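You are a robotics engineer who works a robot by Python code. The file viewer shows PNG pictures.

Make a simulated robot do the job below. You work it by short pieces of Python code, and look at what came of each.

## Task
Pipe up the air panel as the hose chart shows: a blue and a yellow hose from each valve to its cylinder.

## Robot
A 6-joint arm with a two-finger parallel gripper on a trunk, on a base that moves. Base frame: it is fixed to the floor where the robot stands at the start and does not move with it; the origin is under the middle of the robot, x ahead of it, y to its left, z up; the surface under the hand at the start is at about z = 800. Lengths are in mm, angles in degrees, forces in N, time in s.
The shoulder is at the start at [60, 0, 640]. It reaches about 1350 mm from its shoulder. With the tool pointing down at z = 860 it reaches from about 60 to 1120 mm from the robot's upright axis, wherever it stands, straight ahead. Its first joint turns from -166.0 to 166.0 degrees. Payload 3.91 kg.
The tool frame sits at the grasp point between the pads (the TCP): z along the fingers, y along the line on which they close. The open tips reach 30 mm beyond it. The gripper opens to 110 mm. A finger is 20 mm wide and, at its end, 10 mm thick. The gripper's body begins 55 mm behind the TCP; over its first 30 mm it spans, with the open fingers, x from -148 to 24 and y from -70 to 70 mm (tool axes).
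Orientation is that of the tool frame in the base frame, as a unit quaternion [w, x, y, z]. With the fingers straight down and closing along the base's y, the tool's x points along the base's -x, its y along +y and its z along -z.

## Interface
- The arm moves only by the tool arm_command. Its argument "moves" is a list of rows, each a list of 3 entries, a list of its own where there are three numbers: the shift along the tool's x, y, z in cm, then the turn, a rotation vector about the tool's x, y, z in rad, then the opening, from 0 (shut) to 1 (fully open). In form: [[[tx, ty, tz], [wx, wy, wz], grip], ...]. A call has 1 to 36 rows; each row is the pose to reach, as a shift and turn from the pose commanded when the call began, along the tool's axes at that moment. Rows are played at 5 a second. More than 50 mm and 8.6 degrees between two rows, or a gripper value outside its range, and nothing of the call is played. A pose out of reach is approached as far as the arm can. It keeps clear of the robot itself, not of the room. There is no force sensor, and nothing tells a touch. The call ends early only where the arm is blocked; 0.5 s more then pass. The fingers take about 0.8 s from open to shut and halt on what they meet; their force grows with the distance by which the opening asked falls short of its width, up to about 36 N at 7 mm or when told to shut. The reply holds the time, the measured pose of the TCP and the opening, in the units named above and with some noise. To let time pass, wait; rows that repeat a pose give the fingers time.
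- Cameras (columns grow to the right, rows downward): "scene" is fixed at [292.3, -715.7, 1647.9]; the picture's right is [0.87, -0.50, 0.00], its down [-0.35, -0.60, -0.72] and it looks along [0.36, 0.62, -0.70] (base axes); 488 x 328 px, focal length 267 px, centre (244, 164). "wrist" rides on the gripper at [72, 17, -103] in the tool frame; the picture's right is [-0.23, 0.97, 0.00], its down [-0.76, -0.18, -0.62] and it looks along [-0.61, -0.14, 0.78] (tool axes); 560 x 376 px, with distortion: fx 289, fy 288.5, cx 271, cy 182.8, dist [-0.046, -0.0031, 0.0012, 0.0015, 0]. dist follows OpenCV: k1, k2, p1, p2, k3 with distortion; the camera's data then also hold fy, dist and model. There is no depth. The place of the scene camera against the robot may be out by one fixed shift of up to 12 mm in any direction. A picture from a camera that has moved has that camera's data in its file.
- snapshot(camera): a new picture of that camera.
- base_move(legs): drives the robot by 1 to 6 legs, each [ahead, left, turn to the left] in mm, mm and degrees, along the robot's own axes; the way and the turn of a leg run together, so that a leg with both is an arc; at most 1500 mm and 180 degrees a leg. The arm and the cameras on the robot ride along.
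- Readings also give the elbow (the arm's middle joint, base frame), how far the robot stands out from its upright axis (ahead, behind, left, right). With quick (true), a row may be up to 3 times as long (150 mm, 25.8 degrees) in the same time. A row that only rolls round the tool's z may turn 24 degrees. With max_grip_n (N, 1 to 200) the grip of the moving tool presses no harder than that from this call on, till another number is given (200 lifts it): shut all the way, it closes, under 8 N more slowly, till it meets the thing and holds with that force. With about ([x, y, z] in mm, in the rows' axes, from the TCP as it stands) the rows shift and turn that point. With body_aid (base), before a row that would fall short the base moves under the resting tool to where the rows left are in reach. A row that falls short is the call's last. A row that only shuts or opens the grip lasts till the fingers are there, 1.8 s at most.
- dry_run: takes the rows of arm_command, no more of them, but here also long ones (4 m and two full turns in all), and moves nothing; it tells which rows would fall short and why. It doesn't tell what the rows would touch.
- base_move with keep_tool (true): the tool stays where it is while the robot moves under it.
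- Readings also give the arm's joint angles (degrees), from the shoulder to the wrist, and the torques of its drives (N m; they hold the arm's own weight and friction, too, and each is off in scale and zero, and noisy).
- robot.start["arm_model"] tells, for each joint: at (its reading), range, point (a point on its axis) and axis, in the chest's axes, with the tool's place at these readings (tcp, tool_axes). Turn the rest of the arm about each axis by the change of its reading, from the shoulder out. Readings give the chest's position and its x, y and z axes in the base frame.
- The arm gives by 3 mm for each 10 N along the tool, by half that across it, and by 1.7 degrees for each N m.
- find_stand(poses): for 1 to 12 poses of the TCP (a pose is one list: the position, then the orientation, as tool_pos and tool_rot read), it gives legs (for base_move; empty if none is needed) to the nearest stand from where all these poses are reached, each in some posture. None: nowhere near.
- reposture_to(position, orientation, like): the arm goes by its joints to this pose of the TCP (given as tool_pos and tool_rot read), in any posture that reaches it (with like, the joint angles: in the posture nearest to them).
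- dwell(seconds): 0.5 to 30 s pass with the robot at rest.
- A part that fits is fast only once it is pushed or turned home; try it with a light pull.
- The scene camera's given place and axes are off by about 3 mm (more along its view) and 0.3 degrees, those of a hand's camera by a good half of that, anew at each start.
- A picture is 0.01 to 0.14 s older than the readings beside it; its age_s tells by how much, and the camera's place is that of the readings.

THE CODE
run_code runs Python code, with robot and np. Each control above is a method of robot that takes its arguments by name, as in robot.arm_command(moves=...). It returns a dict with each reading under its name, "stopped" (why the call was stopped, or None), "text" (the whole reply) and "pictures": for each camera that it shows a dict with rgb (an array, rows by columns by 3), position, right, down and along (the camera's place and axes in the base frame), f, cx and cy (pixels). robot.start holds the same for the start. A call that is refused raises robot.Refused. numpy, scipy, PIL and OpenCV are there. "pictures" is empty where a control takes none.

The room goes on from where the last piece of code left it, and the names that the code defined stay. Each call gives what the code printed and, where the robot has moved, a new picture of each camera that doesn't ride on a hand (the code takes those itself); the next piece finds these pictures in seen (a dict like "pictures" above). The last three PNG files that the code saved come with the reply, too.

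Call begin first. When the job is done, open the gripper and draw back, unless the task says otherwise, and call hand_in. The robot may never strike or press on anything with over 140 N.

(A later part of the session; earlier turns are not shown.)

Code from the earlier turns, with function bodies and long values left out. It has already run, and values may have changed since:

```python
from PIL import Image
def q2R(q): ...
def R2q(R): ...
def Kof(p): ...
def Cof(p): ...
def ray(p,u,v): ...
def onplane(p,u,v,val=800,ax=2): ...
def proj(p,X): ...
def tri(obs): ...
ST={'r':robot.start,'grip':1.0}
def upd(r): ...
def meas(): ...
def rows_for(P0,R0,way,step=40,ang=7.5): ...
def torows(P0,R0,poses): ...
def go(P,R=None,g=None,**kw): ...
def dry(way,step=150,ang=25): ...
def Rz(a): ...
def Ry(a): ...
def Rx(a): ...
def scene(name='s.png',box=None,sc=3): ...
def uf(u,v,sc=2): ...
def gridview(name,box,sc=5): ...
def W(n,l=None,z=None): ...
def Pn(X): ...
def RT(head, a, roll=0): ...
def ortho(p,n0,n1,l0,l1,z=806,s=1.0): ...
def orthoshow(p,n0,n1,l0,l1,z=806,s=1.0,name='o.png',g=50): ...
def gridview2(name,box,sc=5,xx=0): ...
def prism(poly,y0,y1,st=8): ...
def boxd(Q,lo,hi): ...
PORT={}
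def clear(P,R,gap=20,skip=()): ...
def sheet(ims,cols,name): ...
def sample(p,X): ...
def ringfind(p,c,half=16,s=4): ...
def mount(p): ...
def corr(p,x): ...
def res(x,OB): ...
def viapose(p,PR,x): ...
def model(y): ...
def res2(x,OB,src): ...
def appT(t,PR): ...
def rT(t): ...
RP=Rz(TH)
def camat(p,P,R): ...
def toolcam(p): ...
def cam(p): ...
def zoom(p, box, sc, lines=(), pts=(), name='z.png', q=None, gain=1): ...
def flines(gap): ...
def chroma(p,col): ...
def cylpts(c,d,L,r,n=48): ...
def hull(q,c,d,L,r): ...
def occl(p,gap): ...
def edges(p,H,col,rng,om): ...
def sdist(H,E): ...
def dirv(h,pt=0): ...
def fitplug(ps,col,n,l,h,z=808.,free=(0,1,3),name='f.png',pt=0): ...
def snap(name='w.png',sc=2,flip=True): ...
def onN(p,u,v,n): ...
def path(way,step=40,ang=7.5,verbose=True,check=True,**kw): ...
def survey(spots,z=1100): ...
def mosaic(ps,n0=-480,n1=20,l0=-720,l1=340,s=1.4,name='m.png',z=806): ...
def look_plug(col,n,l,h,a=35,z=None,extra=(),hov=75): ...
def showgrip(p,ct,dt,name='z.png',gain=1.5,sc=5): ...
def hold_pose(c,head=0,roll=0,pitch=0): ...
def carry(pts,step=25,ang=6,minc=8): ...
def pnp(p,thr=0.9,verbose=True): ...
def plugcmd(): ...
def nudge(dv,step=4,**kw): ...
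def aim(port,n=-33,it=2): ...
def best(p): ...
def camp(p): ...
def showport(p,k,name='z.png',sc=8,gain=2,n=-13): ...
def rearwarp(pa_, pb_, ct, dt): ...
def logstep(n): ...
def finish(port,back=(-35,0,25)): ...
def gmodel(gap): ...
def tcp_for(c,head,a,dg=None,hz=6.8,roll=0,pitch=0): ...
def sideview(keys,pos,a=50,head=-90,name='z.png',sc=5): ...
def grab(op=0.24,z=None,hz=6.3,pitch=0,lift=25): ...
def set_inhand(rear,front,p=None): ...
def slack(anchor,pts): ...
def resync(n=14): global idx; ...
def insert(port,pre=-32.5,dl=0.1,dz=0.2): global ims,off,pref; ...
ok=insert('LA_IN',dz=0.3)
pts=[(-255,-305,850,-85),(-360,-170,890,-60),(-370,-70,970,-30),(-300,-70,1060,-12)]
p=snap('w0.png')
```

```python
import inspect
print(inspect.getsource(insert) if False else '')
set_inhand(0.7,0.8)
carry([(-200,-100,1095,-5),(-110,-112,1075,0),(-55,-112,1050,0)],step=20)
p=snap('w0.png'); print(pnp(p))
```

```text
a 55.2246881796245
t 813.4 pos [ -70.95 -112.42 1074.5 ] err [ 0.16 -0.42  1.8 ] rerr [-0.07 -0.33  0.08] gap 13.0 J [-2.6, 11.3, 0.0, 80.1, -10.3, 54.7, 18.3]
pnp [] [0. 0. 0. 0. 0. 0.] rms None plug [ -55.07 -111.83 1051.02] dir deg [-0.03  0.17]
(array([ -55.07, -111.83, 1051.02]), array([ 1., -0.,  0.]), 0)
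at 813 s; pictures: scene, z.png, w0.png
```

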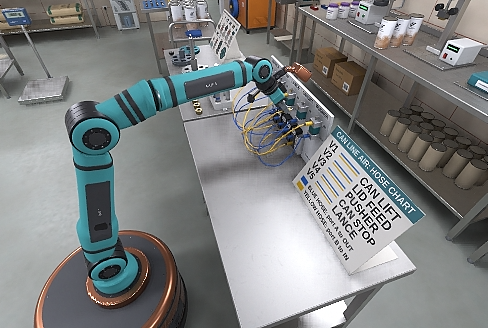

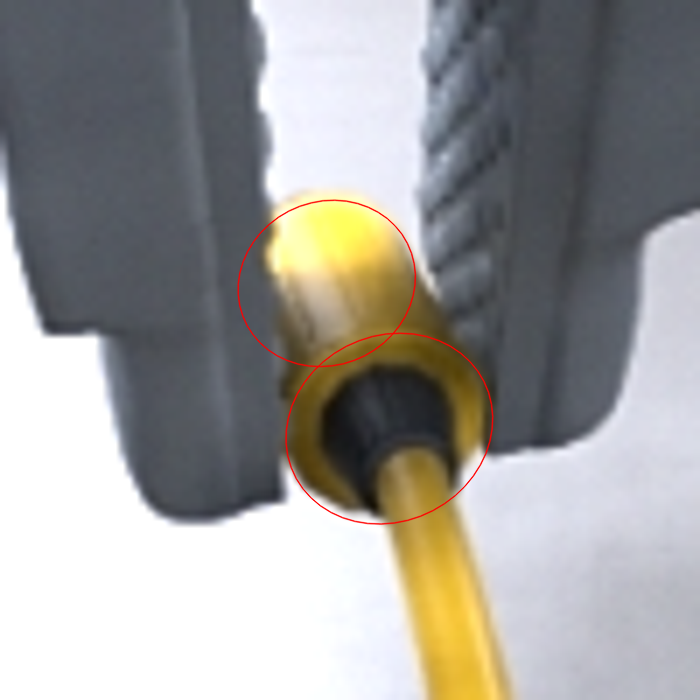

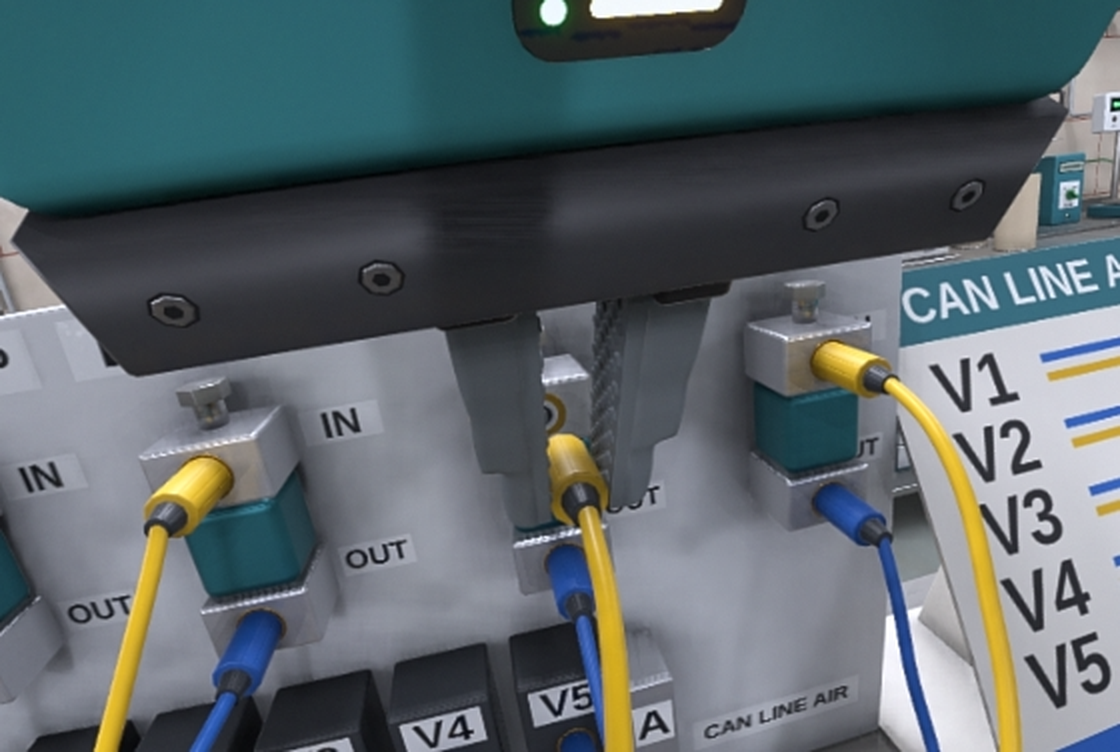

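```python
ok=insert('CL_IN',dz=0.1)
print('ok',ok)
```

```text
aim [ 0.33 -0.13  0.11] 0
cmd -29 hand [-28.73  -0.61  -0.28] k 0 dir [-0.05  0.18] slip [ 0.01 -0.03] 1.6 [-44.92, 0.31, -17.72, -0.35, -1.11, -0.17]
cmd -26 hand [-26.03  -0.     0.5 ] k 0 dir [-0.06  0.21] slip [-0.01 -0.13] 1.7 [-43.82, 0.06, -17.57, -0.51, -1.21, -0.16]
cmd -23 hand [-22.88   0.     0.56] k 0 dir [-0.14  0.01] slip [ 0.   -0.16] 2.2 [-44.32, 0.63, -17.5, -0.31, -1.7, -0.21]
cmd -19 hand [-20.79  -0.24   0.88] k 0 dir [-0.09 -0.21] slip [ 0.   -0.16] 2.2 [-42.96, 0.13, -18.3, -0.79, -2.08, -0.18]
cmd -15 hand [-17.4   -0.41   0.86] k 0 dir [-0.03 -0.48] slip [ 0.01 -0.18] 2.4 [-44.01, 0.26, -19.06, -0.92, -2.88, -0.12]
cmd -12 hand [-14.67  -0.4    0.84] k 0 dir [-0.14 -0.6 ] slip [-0.01 -0.18] 2.6 [-43.78, -0.09, -19.87, -0.98, -3.82, -0.17]
cmd -10 hand [-15.22  -0.86   1.25] k 0 dir [-0.04 -0.81] slip [-0.01 -0.18] 2.9 [-41.52, 0.53, -20.96, -1.01, -5.12, -0.18]
cmd -8.5 hand [-15.13  -0.85   1.04] k 0 dir [-0.11 -1.06] slip [-0.04 -0.2 ] 2.8 [-39.31, 0.41, -22.03, -1.34, -6.0, -0.2]
ok True
at 821 s; pictures: scene, z.png
```

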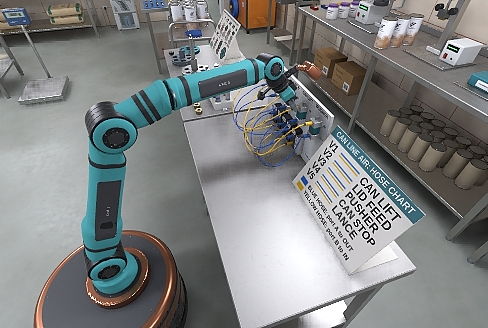

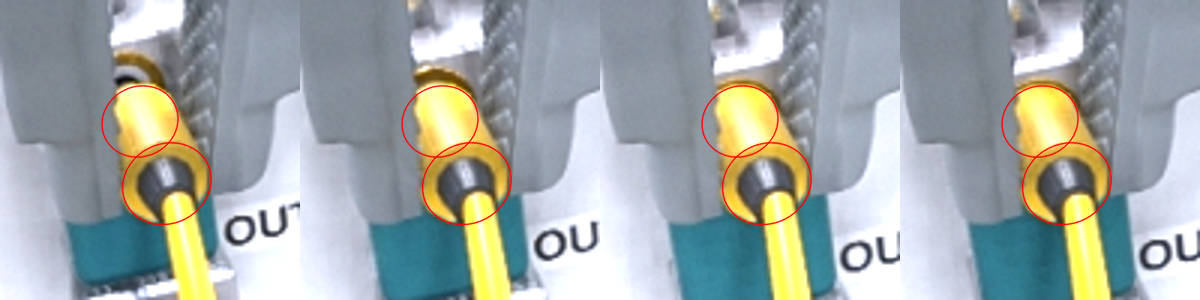

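```python
finish('CL_IN',back=(-30,0,45))
p=snap('w0.png')
```

```text
pull test: depth -15.13 -> [-15.12 -14.81 -14.78]
at 825 s; pictures: scene, w.png, w0.png
```

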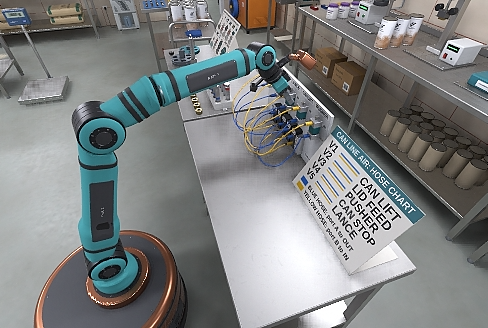

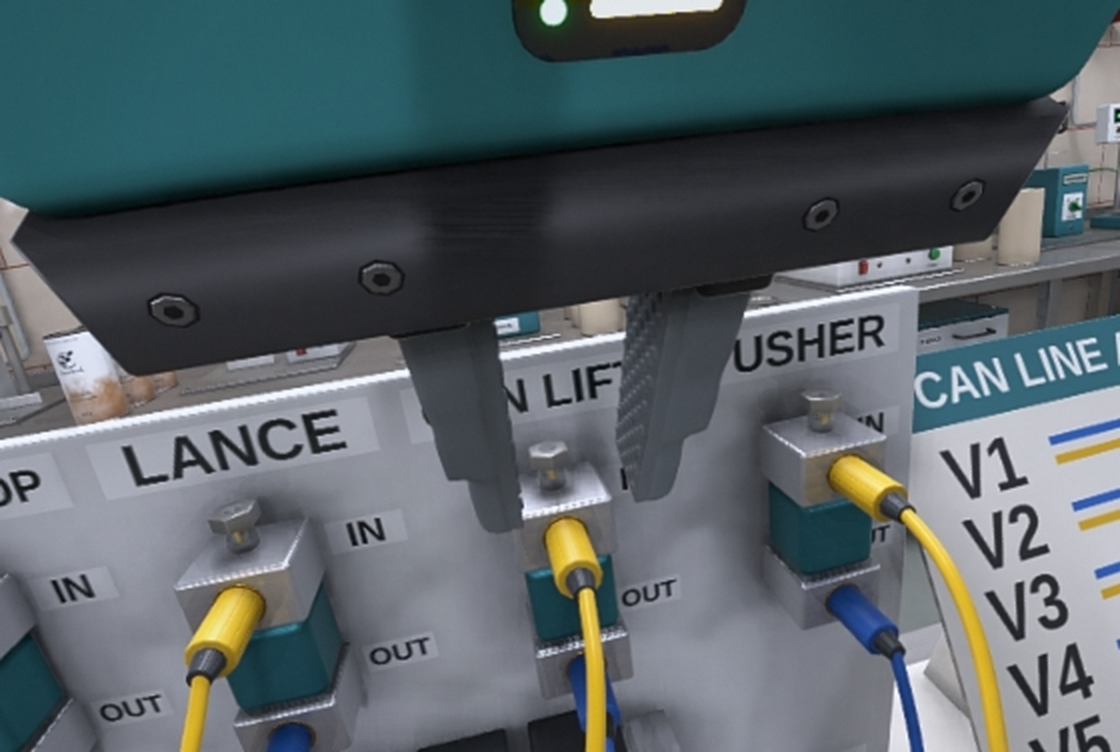

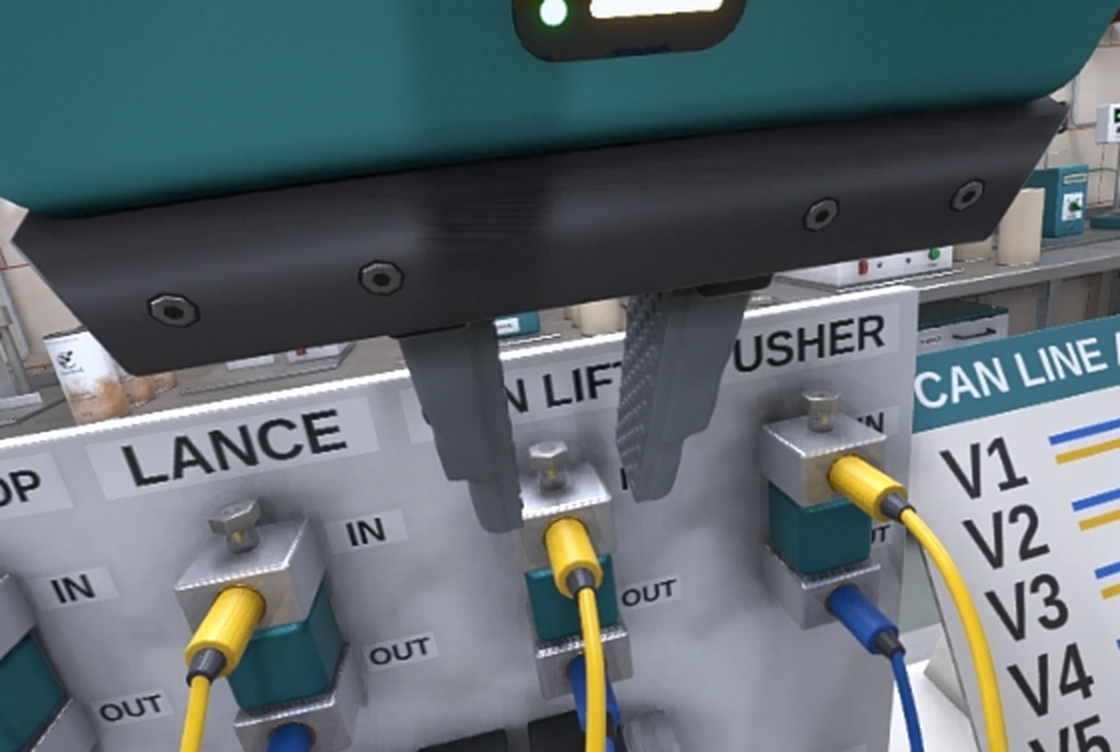

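```python
print(Pn(meas()[0]))
go(W(-120,-112,1170),RT(0,60),0.2)
for lc in [-224,-112,0,112,224]:
    P,R=W(-50,lc+45,1125),RT(-75,60)
    print(lc,clear(P,R,22)[:2], Pn(P+R@np.array([72,17,-103])))
go(W(-70,-179,1170),RT(-75,60),0.2)
p=sideview(['PU_IN','PU_OUT'],(-50,-179,1125),a=60,head=-75)
```

```text
[ -60.31 -111.98 1116.7 ]
t 825.5 pos [-120.06 -112.83 1169.3 ] err [-0.06 -0.83 -0.7 ] rerr [-0.03 -0.08  0.03] gap 22.3 J [-3.2, 9.5, 0.0, 71.3, -8.1, 69.9, 16.3]
-224 [(41.3, 'tips', 'rPU'), (44.2, 'tips', 'cPU')] [ -63.05  -64.63 1178.2 ]
-112 [(41.3, 'tips', 'rCL'), (44.2, 'tips', 'cCL')] [ -63.05   47.37 1178.2 ]
0 [(41.3, 'tips', 'rLA'), (44.2, 'tips', 'cLA')] [ -63.05  159.37 1178.2 ]
112 [(41.3, 'tips', 'rCS'), (44.2, 'tips', 'cCS')] [ -63.05  271.37 1178.2 ]
224 [(41.3, 'tips', 'rLF'), (44.2, 'tips', 'cLF')] [ -63.05  383.37 1178.2 ]
t 828.0 pos [ -70.6  -179.85 1169.9 ] err [-0.6  -0.85 -0.1 ] rerr [-0.32  0.15  0.3 ] gap 22.3 J [-3.1, 24.7, 0.0, 49.4, -30.8, 103.3, 82.6]
[(41.3, 'tips', 'rPU'), (44.2, 'tips', 'cPU'), (49.6, 'tips', 'PU_IN')]
t 828.9 pos [ -49.94 -180.32 1125.1 ] err [ 0.06 -1.32  0.1 ] rerr [-0.05 -0.    0.05] gap 22.3 J [-2.7, 25.5, 0.0, 53.1, -30.4, 99.4, 84.4]
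pnp [] [0. 0. 0. 0. 0. 0.] rms None plug [ -46.37 -193.88 1101.32] dir deg [-55.16  -4.77]
at 829 s; pictures: scene, w.png, z.png
```

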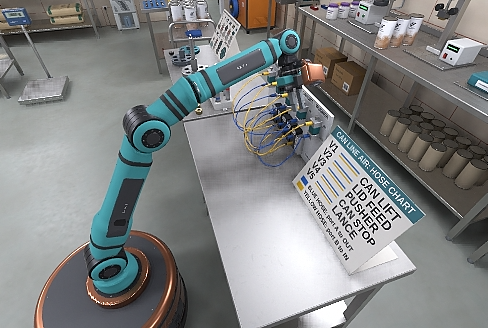

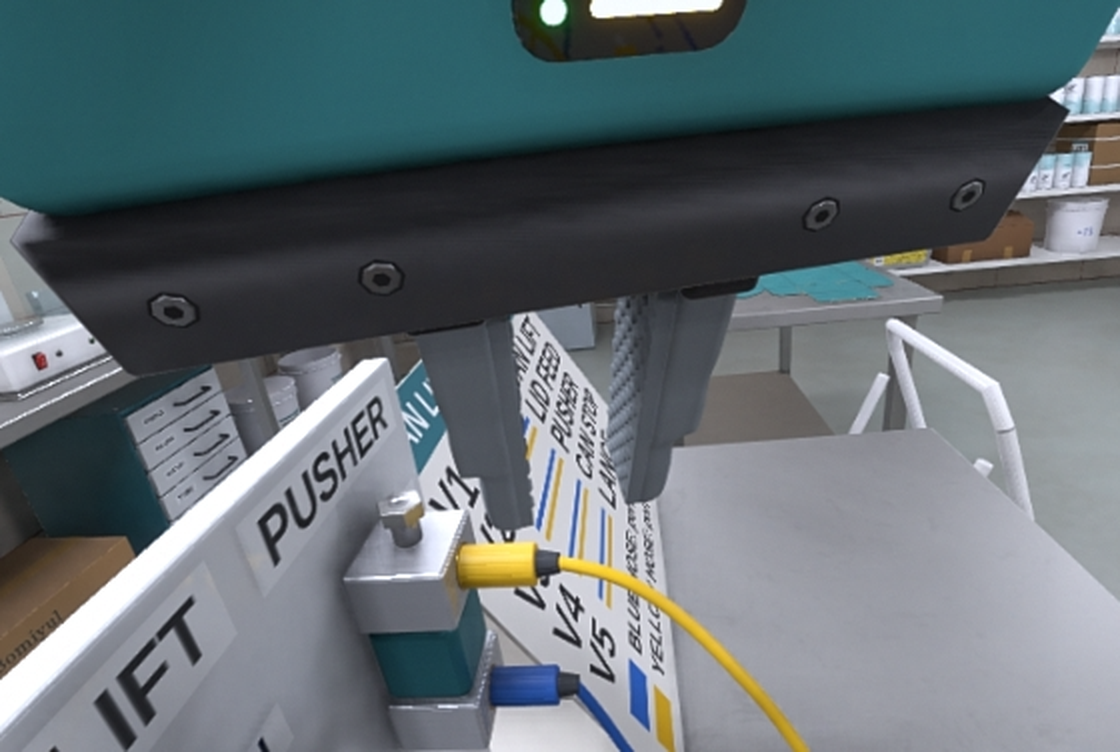

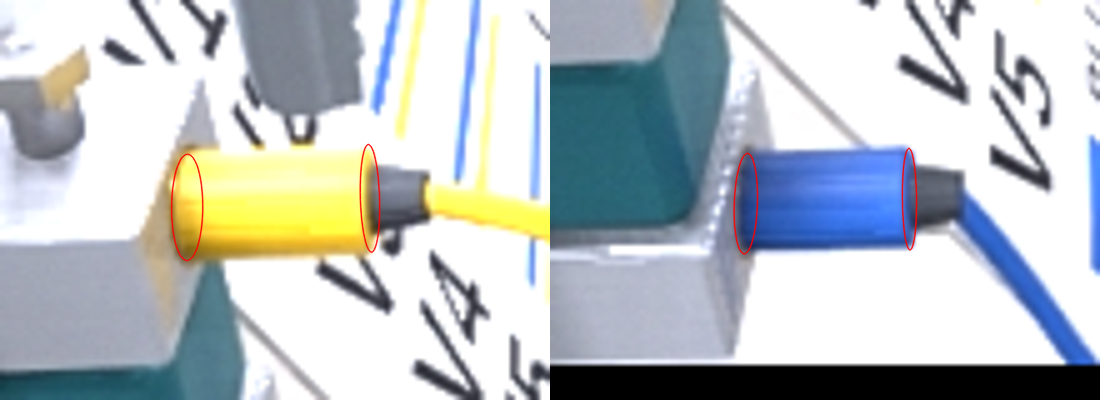

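```python
ims=[]
for nm,lc in [('CL',-112),('LA',0),('CS',112),('LF',224)]:
    P,R=W(-42,lc+45,1125),RT(-75,60)
    assert clear(P,R,22)[0][0]>20
    go(P,R,0.2); p=snap('w_%s.png'%nm if nm=='CL' else None)
    ims+= [showport(p,nm+s,None,sc=5,gain=1.2,n=-12.9)[0] for s in ('_IN','_OUT')]
sheet(ims[:4],2,'z1.png'); sheet(ims[4:],2,'z2.png')
```

```text
t 830.0 pos [ -42.43  -67.54 1126.7 ] err [-0.43 -0.54  1.7 ] rerr [-0.11 -0.1   0.15] gap 22.3 J [-9.8, 31.7, 0.0, 43.0, -31.2, 106.3, 88.4]
t 831.1 pos [ -43.28   35.58 1126.2 ] err [-1.28 -9.42  1.2 ] rerr [-0.16 -0.01  0.25] gap 22.3 J [-15.9, 40.5, 0.0, 27.4, -32.6, 115.0, 89.8]
Traceback (most recent call last):
  File "code102", line 5, in <module>
    go(P,R,0.2); p=snap('w_%s.png'%nm if nm=='CL' else None)
    ~~^^^^^^^^^
  File "code3", line 36, in go
    return path([(P,ST['cmd'][1] if R is None else R,g)],**kw)
  File "code24", line 9, in path
    if 'every row is in reach' not in d['text']: raise RuntimeError(d['text'])
                                                 ^^^^^^^^^^^^^^^^^^^^^^^^^^^^^
RuntimeError: would fall short: row 1, 2, 3 (row 1: joint 5 at its end (1 is at the shoulder); short by 26.0 mm and 1.0 degrees; no clear posture reaches the last pose from here; it does with the base 200.0 mm ahead and 0.0 to the left; with body_aid the robot looks for a place from which the rows are in reach)
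at 831 s; pictures: scene, w_CL.png
```

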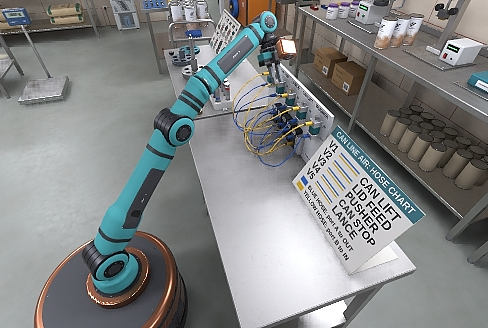

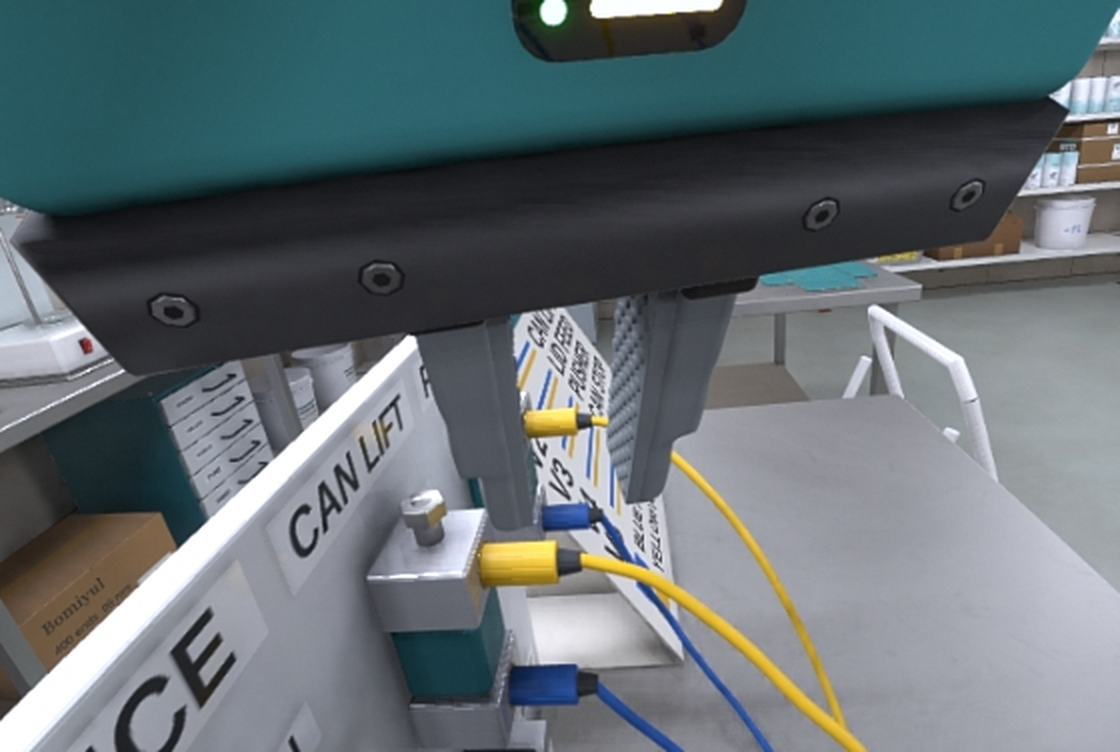

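```python
sheet(ims[:4],2,'z1.png')
go(W(-70,0,1170),RT(-50,62),0.2)
go(W(-90,20,1175),RT(0,65),0.2)
go(W(-70,60,1170),RT(60,60),0.2)
ims2=[]
for nm,lc in [('CS',112),('LF',224)]:
    P,R=W(-50,lc-45,1125),RT(75,60)
    print(clear(P,R,22)[:2]); assert clear(P,R,22)[0][0]>20
    go(P,R,0.2); p=snap('w_%s.png'%nm if nm=='CS' else None)
    ims2+= [showport(p,nm+s,None,sc=5,gain=1.2,n=-12.9)[0] for s in ('_IN','_OUT')]
sheet(ims2,2,'z2.png')
```

```text
t 833.0 pos [ -69.29   -9.07 1170.1 ] err [ 0.71 -9.07  0.1 ] rerr [-0.24 -0.23  0.02] gap 22.3 J [-13.6, 27.5, 0.0, 44.8, -27.6, 98.5, 69.3]
t 835.1 pos [ -91.31   11.57 1175.2 ] err [-1.31 -8.43  0.2 ] rerr [-0.17 -0.3  -0.19] gap 22.3 J [-11.3, 19.5, 0.0, 56.0, -9.8, 80.9, 22.8]
t 837.4 pos [ -70.41   50.01 1169.9 ] err [-0.41 -9.99 -0.1 ] rerr [ 0.1  -0.15  0.1 ] gap 22.3 J [-6.5, 23.1, 0.0, 52.0, 19.5, 81.4, -40.2]
[(41.3, 'tips', 'rCS'), (44.2, 'tips', 'cCS')]
t 839.0 pos [ -49.85   58.1  1124.6 ] err [ 0.15 -8.9  -0.4 ] rerr [ 0.24 -0.25 -0.24] gap 22.3 J [-5.3, 26.9, 0.0, 51.1, 25.2, 84.7, -56.3]
[(41.3, 'tips', 'rLF'), (44.2, 'tips', 'cLF')]
t 840.8 pos [ -51.11  170.33 1125.1 ] err [-1.11 -8.67  0.1 ] rerr [ 0.24 -0.25 -0.24] gap 22.3 J [-12.3, 32.8, 0.0, 41.3, 22.8, 85.5, -48.4]
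at 841 s; pictures: scene, z1.png, w_CS.png, z2.png
```

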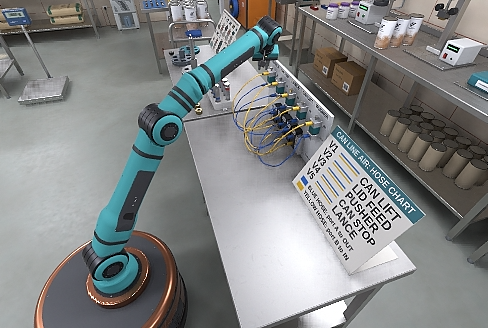

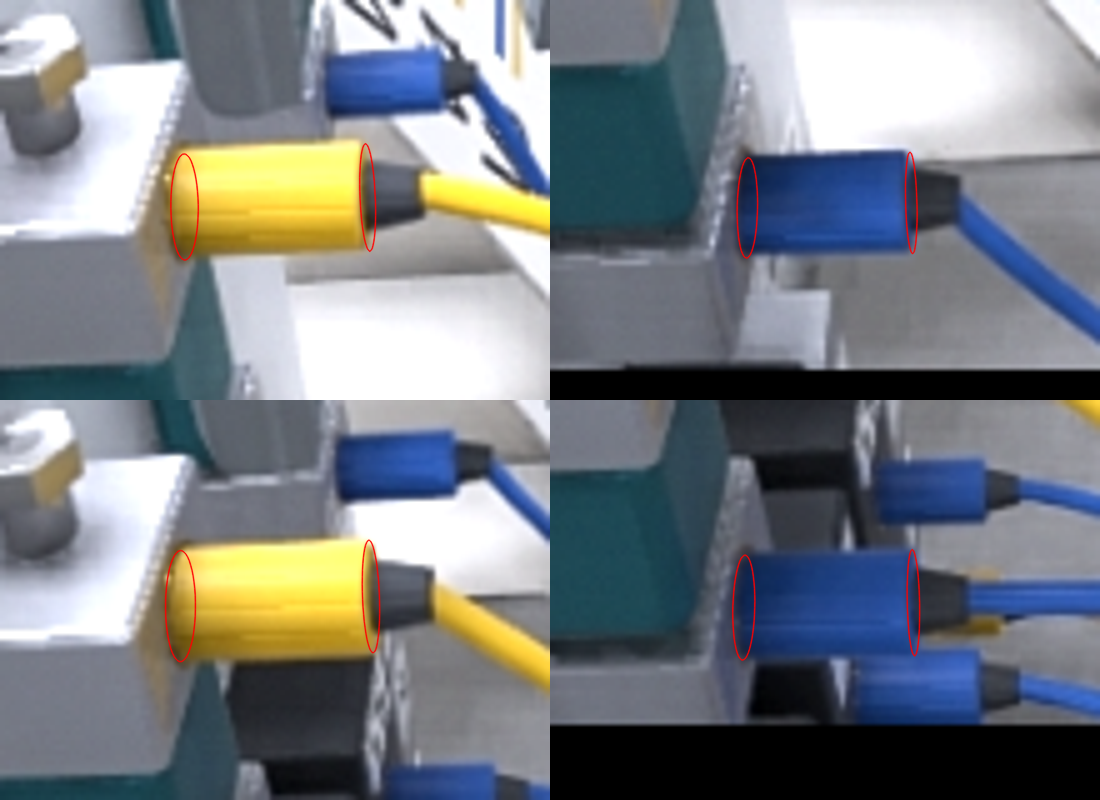

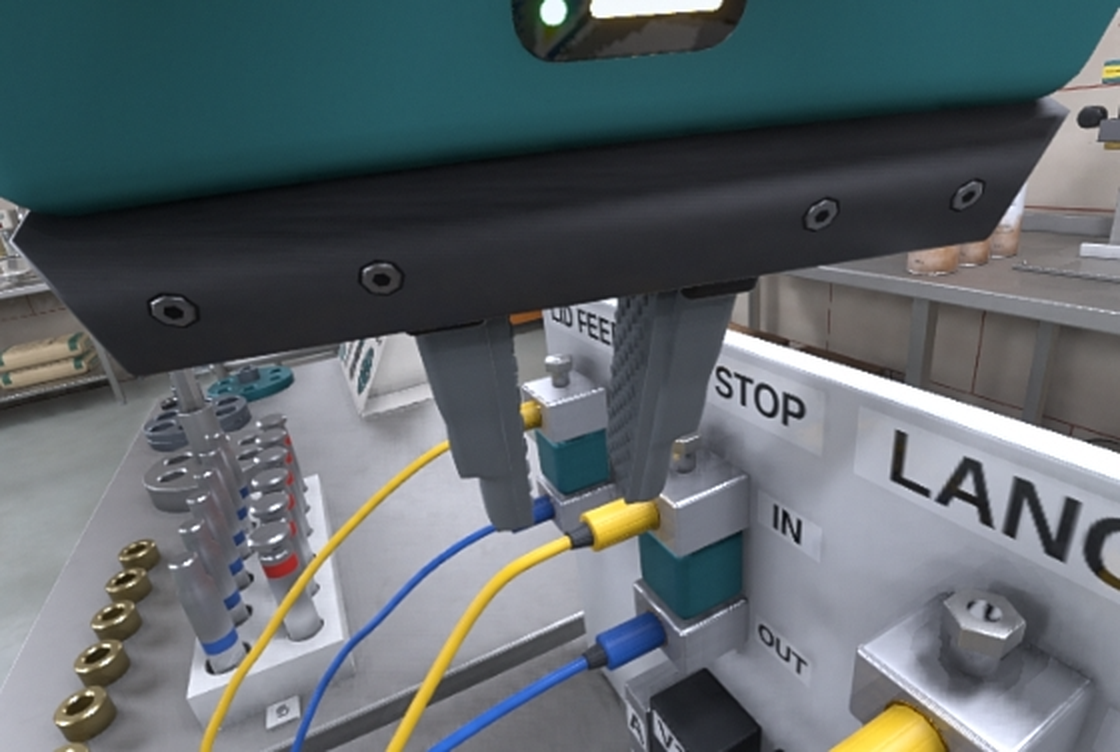

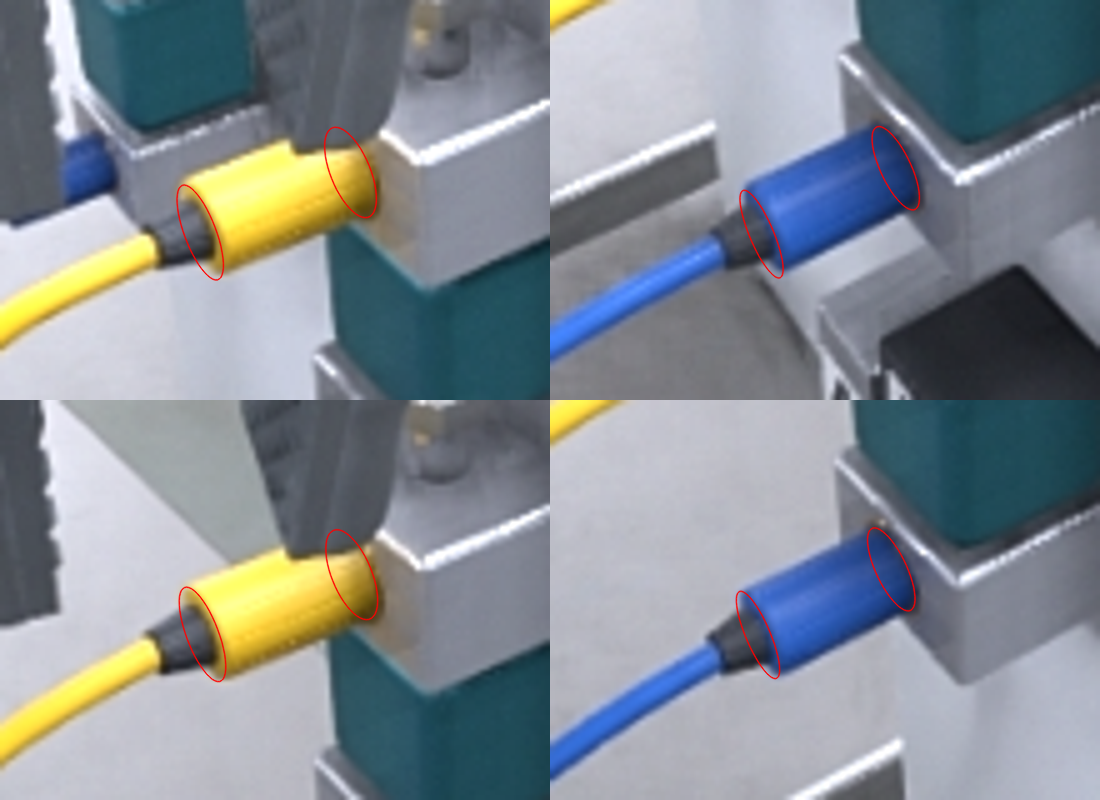

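```python
resync()
VK=['V%d%s'%(i,s) for s in 'AB' for i in range(1,6)]
go(W(-70,120,1170),RT(60,70),0.2)
go(W(-70,-90,1170),RT(70,85),0.2)
P,R=W(-45,-110,1115),RT(75,88); print(clear(P,R,22)[:2]); assert clear(P,R,22)[0][0]>20
go(P,R,0.2); p=snap('w0.png')
ims=[]
for k in VK:
    q=camp(p); c=PORT[k]; pts=cylpts(W(c+[-12.9,0,0]),RP[:,0],26,7.2); cl=lambda a:np.vstack([a,a[:1]]); u=np.round(np.array([559,375])-proj(q,W(c+[-13,0,0]))[0]).astype(int)
    ims.append(zoom(p,(u[0]-24,u[1]-20,u[0]+24,u[1]+20),6,[cl(pts[:48]),cl(pts[48:])],name=None,gain=1.5,q=q))
sheet(ims,5,'z.png')
```

```text
resync 14 [ 0.25 -0.67  0.34]
t 841.9 pos [ -70.64  110.71 1169.4 ] err [-0.64 -9.29 -0.6 ] rerr [ 0.14 -0.23 -0.1 ] gap 22.3 J [-11.9, 31.3, 0.0, 37.0, 11.6, 94.6, -33.4]
t 843.6 pos [ -70.02  -97.7  1169.5 ] err [-0.02 -7.7  -0.5 ] rerr [ 0.12 -0.18  0.19] gap 22.3 J [-0.3, 28.4, 0.0, 40.5, 4.7, 107.8, -55.9]
[(27.8, 'tips', 'CL_IN'), (29.2, 'tips', 'cCL')]
t 845.4 pos [ -44.73 -117.84 1114.5 ] err [ 0.27 -7.84 -0.5 ] rerr [ 0.39 -0.18 -0.04] gap 22.3 J [0.6, 28.8, 0.0, 46.1, 1.8, 103.6, -63.1]
at 845 s; pictures: scene, w0.png, z.png
```

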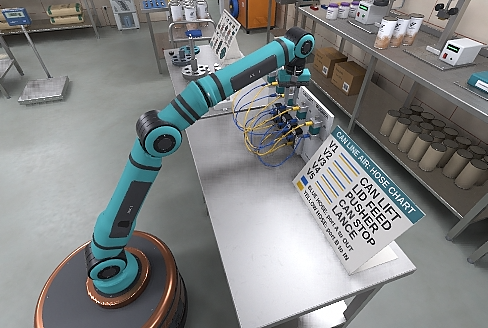

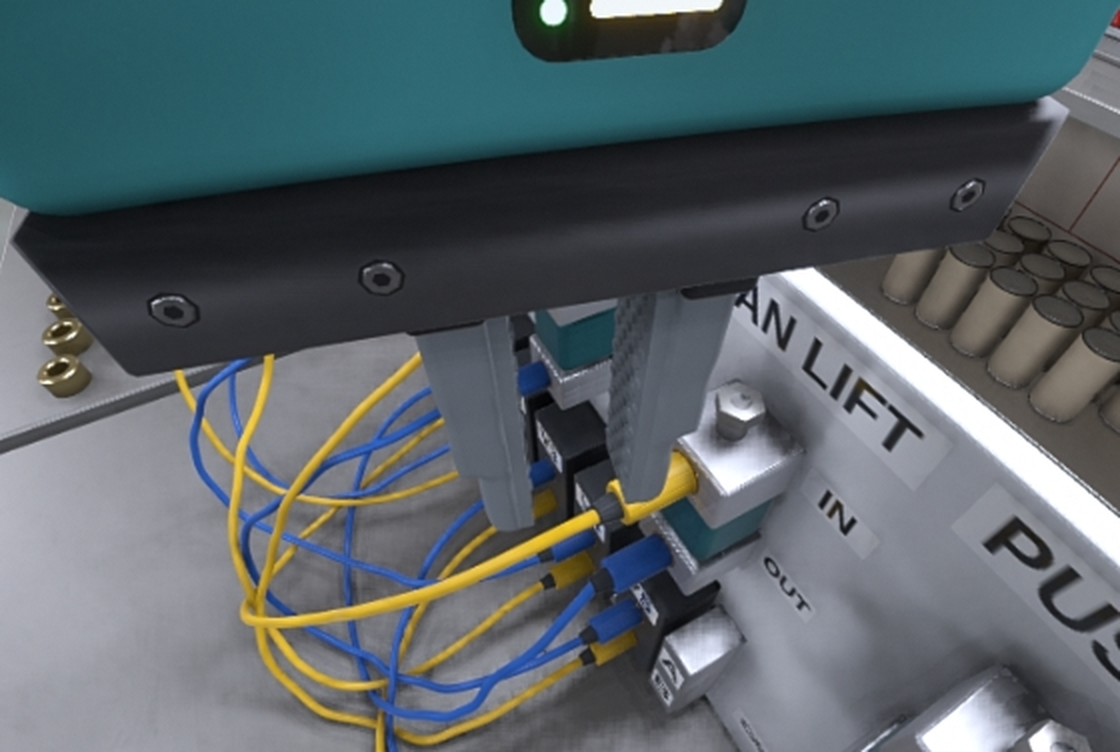

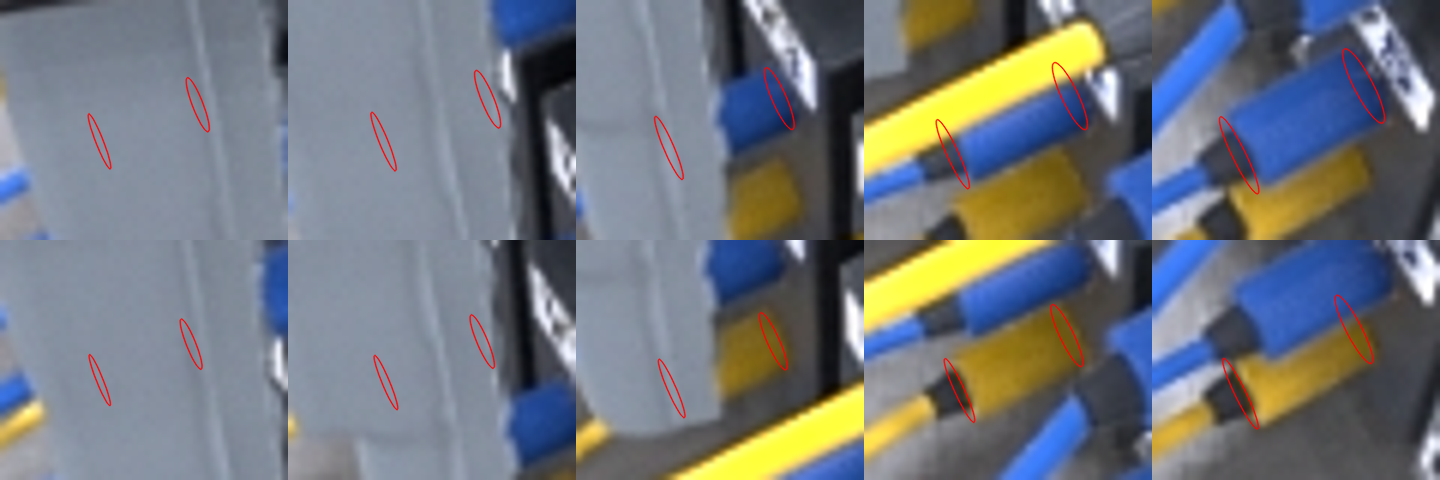

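```python
ST['cmd']=(meas()[0],ST['cmd'][1])
def vv(p,keys):
    ims=[]
    for k in keys:
        q=camp(p); c=PORT[k]; pts=cylpts(W(c+[-12.9,0,0]),RP[:,0],26,7.2); cl=lambda a:np.vstack([a,a[:1]]); u=np.round(np.array([559,375])-proj(q,W(c+[-13,0,0]))[0]).astype(int)
        ims.append(zoom(p,(u[0]-24,u[1]-20,u[0]+24,u[1]+20),6,[cl(pts[:48]),cl(pts[48:])],name=None,gain=1.5,q=q))
    return ims
go(W(-55,-110,1165),RT(75,85),0.2)
P,R=W(-45,-20,1160),RT(75,85); print(clear(P,R,110)[:2]); assert clear(P,R,110)[0][0]>15
go(P,R,1.0); robot.dwell(seconds=0.5); p=snap('w0.png')
sheet(vv(p,VK),5,'z.png')
```

```text
t 846.3 pos [ -55.92 -111.45 1164.8 ] err [-0.92 -1.45 -0.2 ] rerr [ 0.31  0.09 -0.11] gap 22.3 J [0.6, 30.0, 0.0, 38.4, 4.5, 108.7, -62.0]
[(21.4, 'tips', 'panel'), (43.3, 'tips', 'rLA')]
t 847.5 pos [ -45.27  -20.9  1159.7 ] err [-0.27 -0.9  -0.3 ] rerr [ 0.36 -0.42 -0.02] gap 109.8 J [-5.1, 35.8, 0.0, 28.9, 4.6, 111.8, -56.0]
at 848 s; pictures: scene, w0.png, z.png
```

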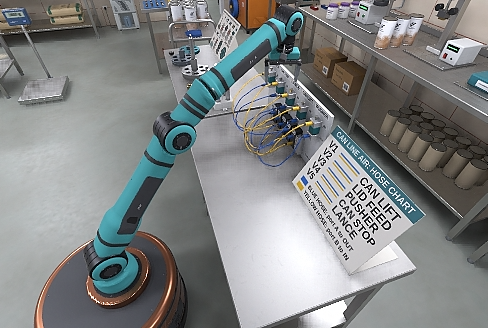

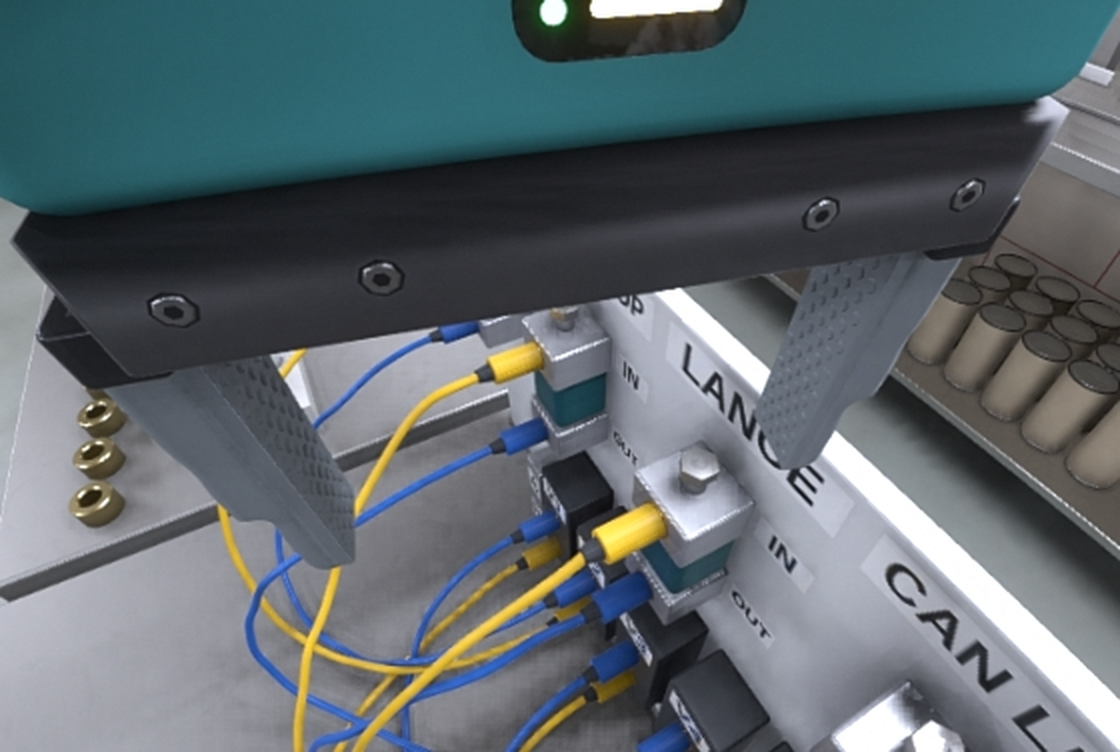

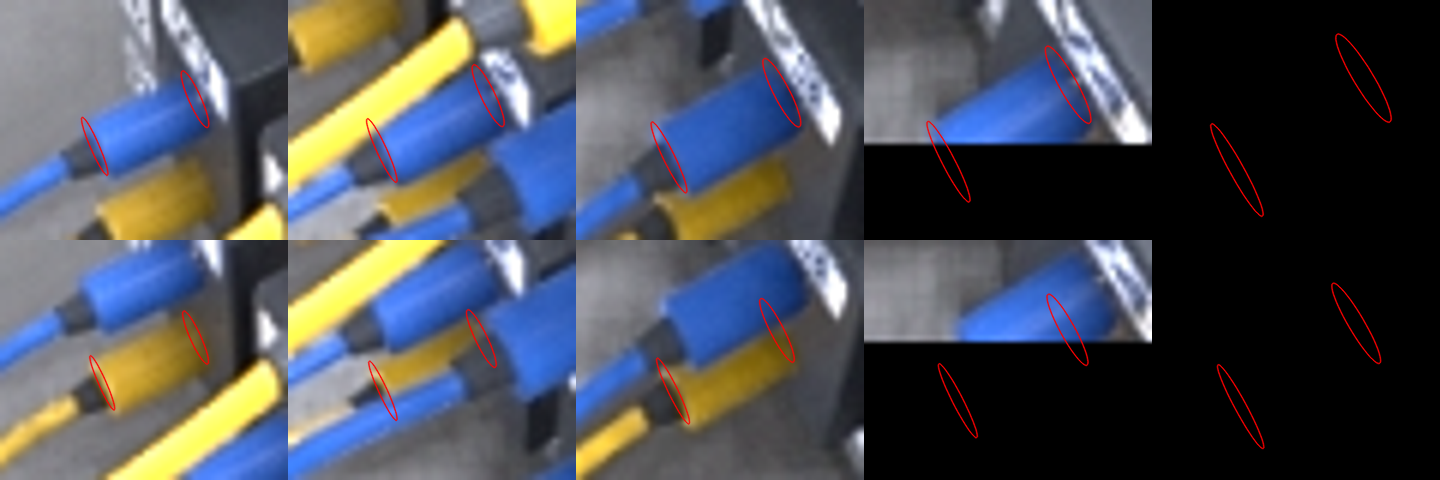

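```python
go(W(-160,-20,1190),RT(50,75),1.0)
go(W(-300,-30,1180),RT(0,60),1.0)
go(W(-380,-60,1120),RT(-5,50),1.0)
robot.dwell(seconds=2.0)
p=snap('w0.png',sc=3)
scene('s.png',box=(160,0,440,290),sc=4)
```

```text
t 849.4 pos [-161.68  -19.89 1189.2 ] err [-1.68  0.11 -0.8 ] rerr [-0.22 -0.01 -0.23] gap 109.8 J [-6.7, 15.5, 0.0, 58.9, 7.9, 92.5, -30.2]
t 851.4 pos [-300.37  -29.39 1178.8 ] err [-0.37  0.61 -1.2 ] rerr [-0.31 -0.28 -0.01] gap 109.8 J [-16.8, -3.9, 0.0, 85.8, -14.5, 71.3, 30.1]
t 852.5 pos [-380.88  -60.27 1117.6 ] err [-0.88 -0.27 -2.4 ] rerr [-0.22 -0.17  0.11] gap 109.8 J [-21.5, -14.9, 0.0, 104.5, -27.5, 59.8, 46.1]
at 854 s; pictures: scene, w0.png, s.png
```

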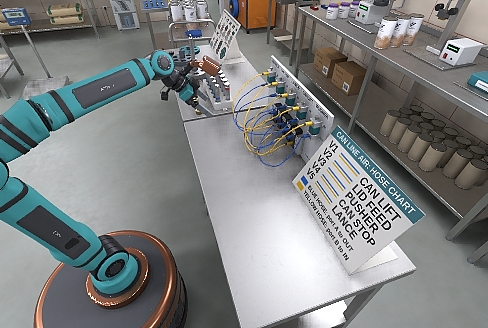

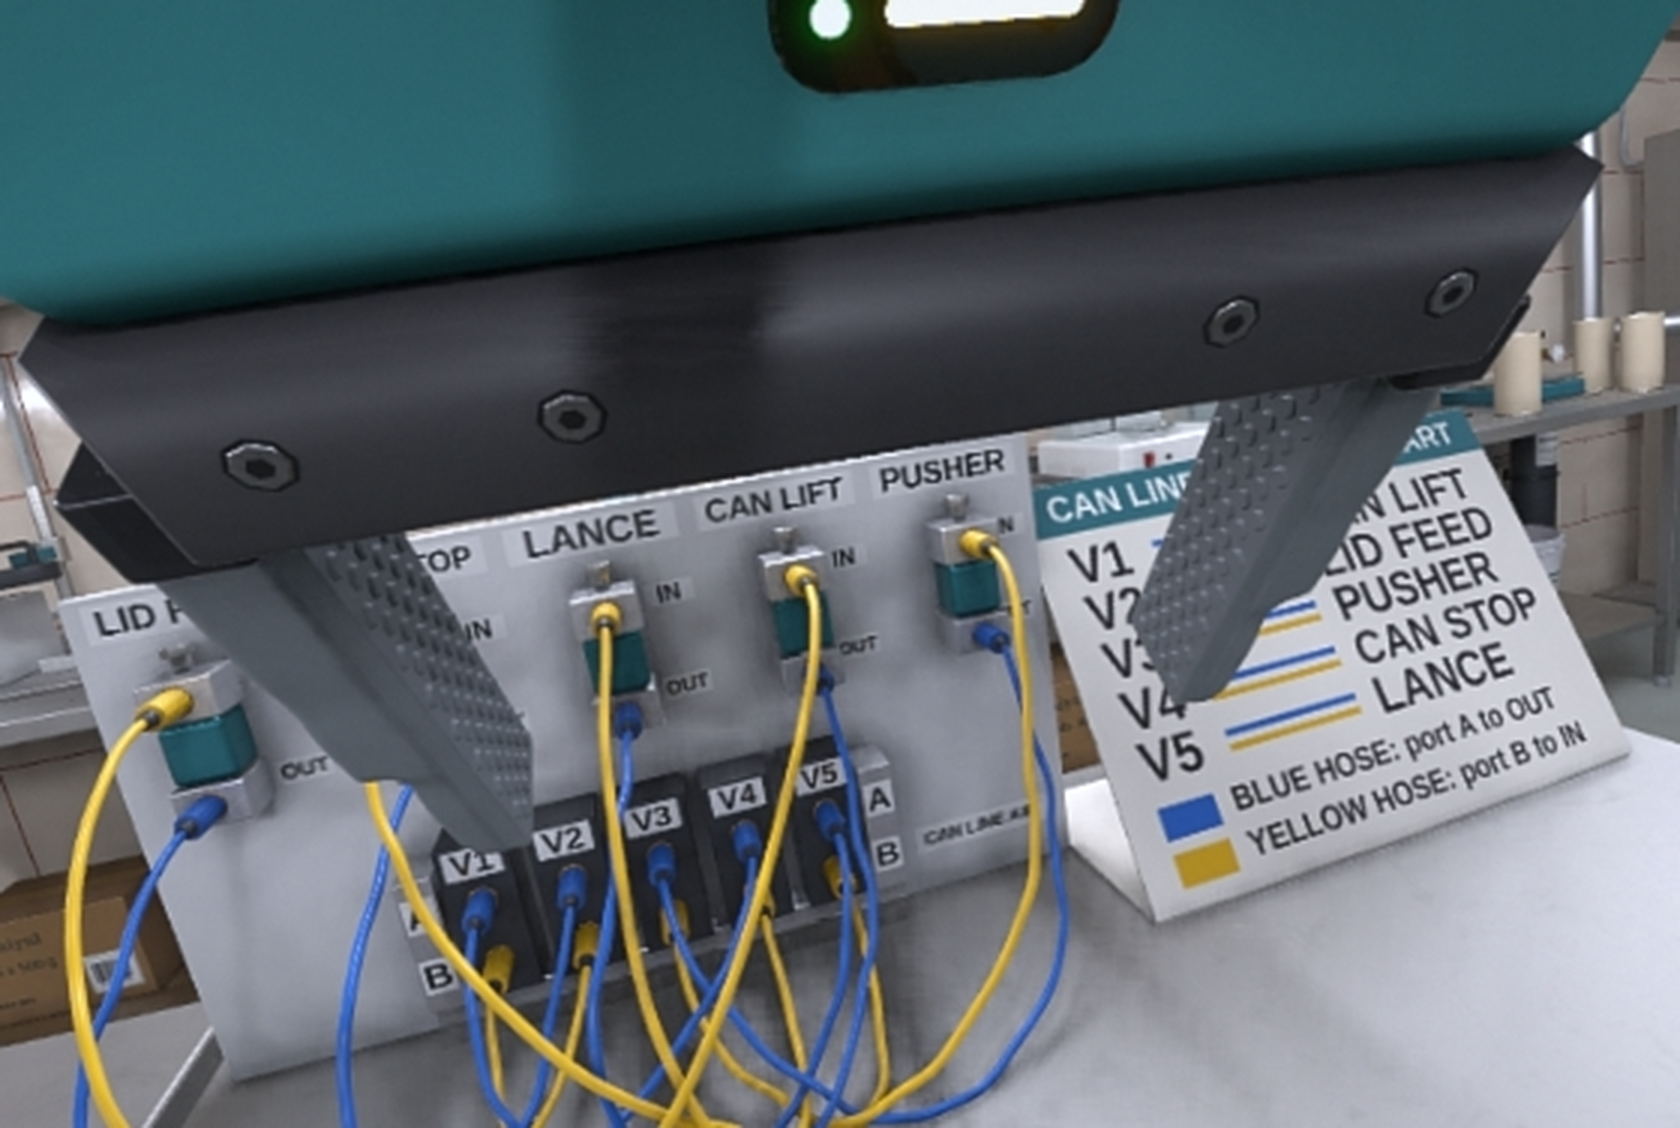

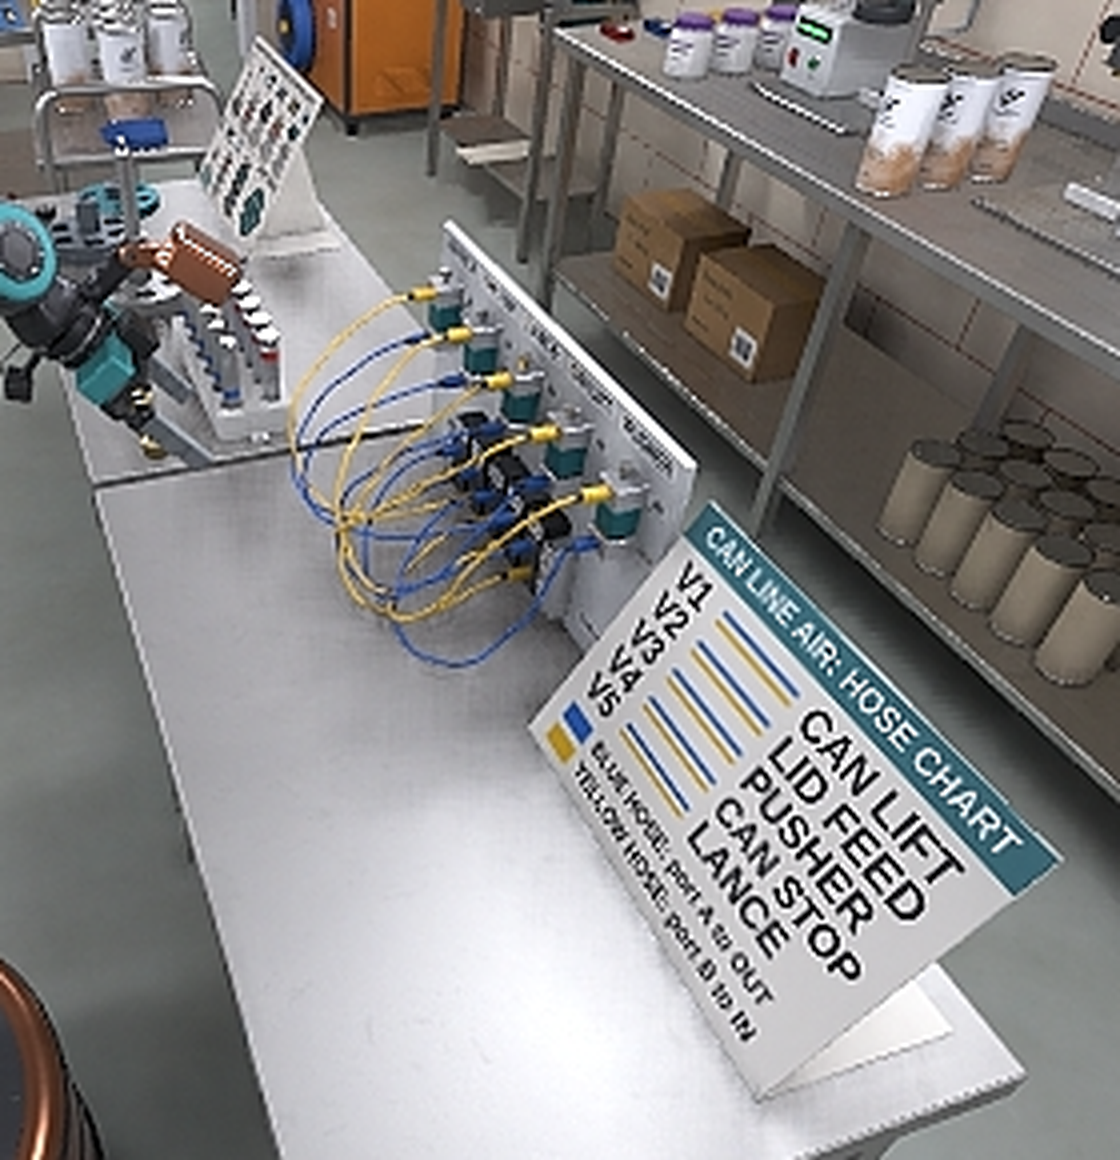

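```python
go(W(-260,-20,1190),RT(0,75),1.0)
go(W(-140,0,1180),RT(0,95),1.0); p=snap('w0.png',sc=3)
go(W(-200,-10,1140),RT(0,88),1.0); p=snap('w1.png',sc=3)
go(W(-400,-50,1200),RT(0,70),1.0)
```

```text
t 855.9 pos [-260.95  -19.1  1189.1 ] err [-0.95  0.9  -0.9 ] rerr [-0.23 -0.   -0.15] gap 109.8 J [-13.6, 5.2, 0.0, 72.3, -6.3, 88.6, 24.9]
t 857.9 pos [-140.94   -0.2  1179.3 ] err [-0.94 -0.2  -0.7 ] rerr [-0.07 -0.38 -0.28] gap 109.8 J [-9.1, 26.9, 0.0, 42.0, 1.8, 115.0, 21.7]
t 858.8 pos [-199.35   -8.75 1139.  ] err [ 0.65  1.25 -1.  ] rerr [ 0.25  0.01 -0.17] gap 109.8 J [-10.8, 14.9, 0.0, 64.3, -0.9, 98.7, 22.5]
t 861.0 pos [-401.22  -50.82 1198.7 ] err [-1.22 -0.82 -1.3 ] rerr [-0.21 -0.25 -0.17] gap 109.8 J [-18.7, -9.5, 0.0, 87.4, -10.2, 84.5, 30.1]
at 861 s; pictures: scene, w0.png, w1.png
```

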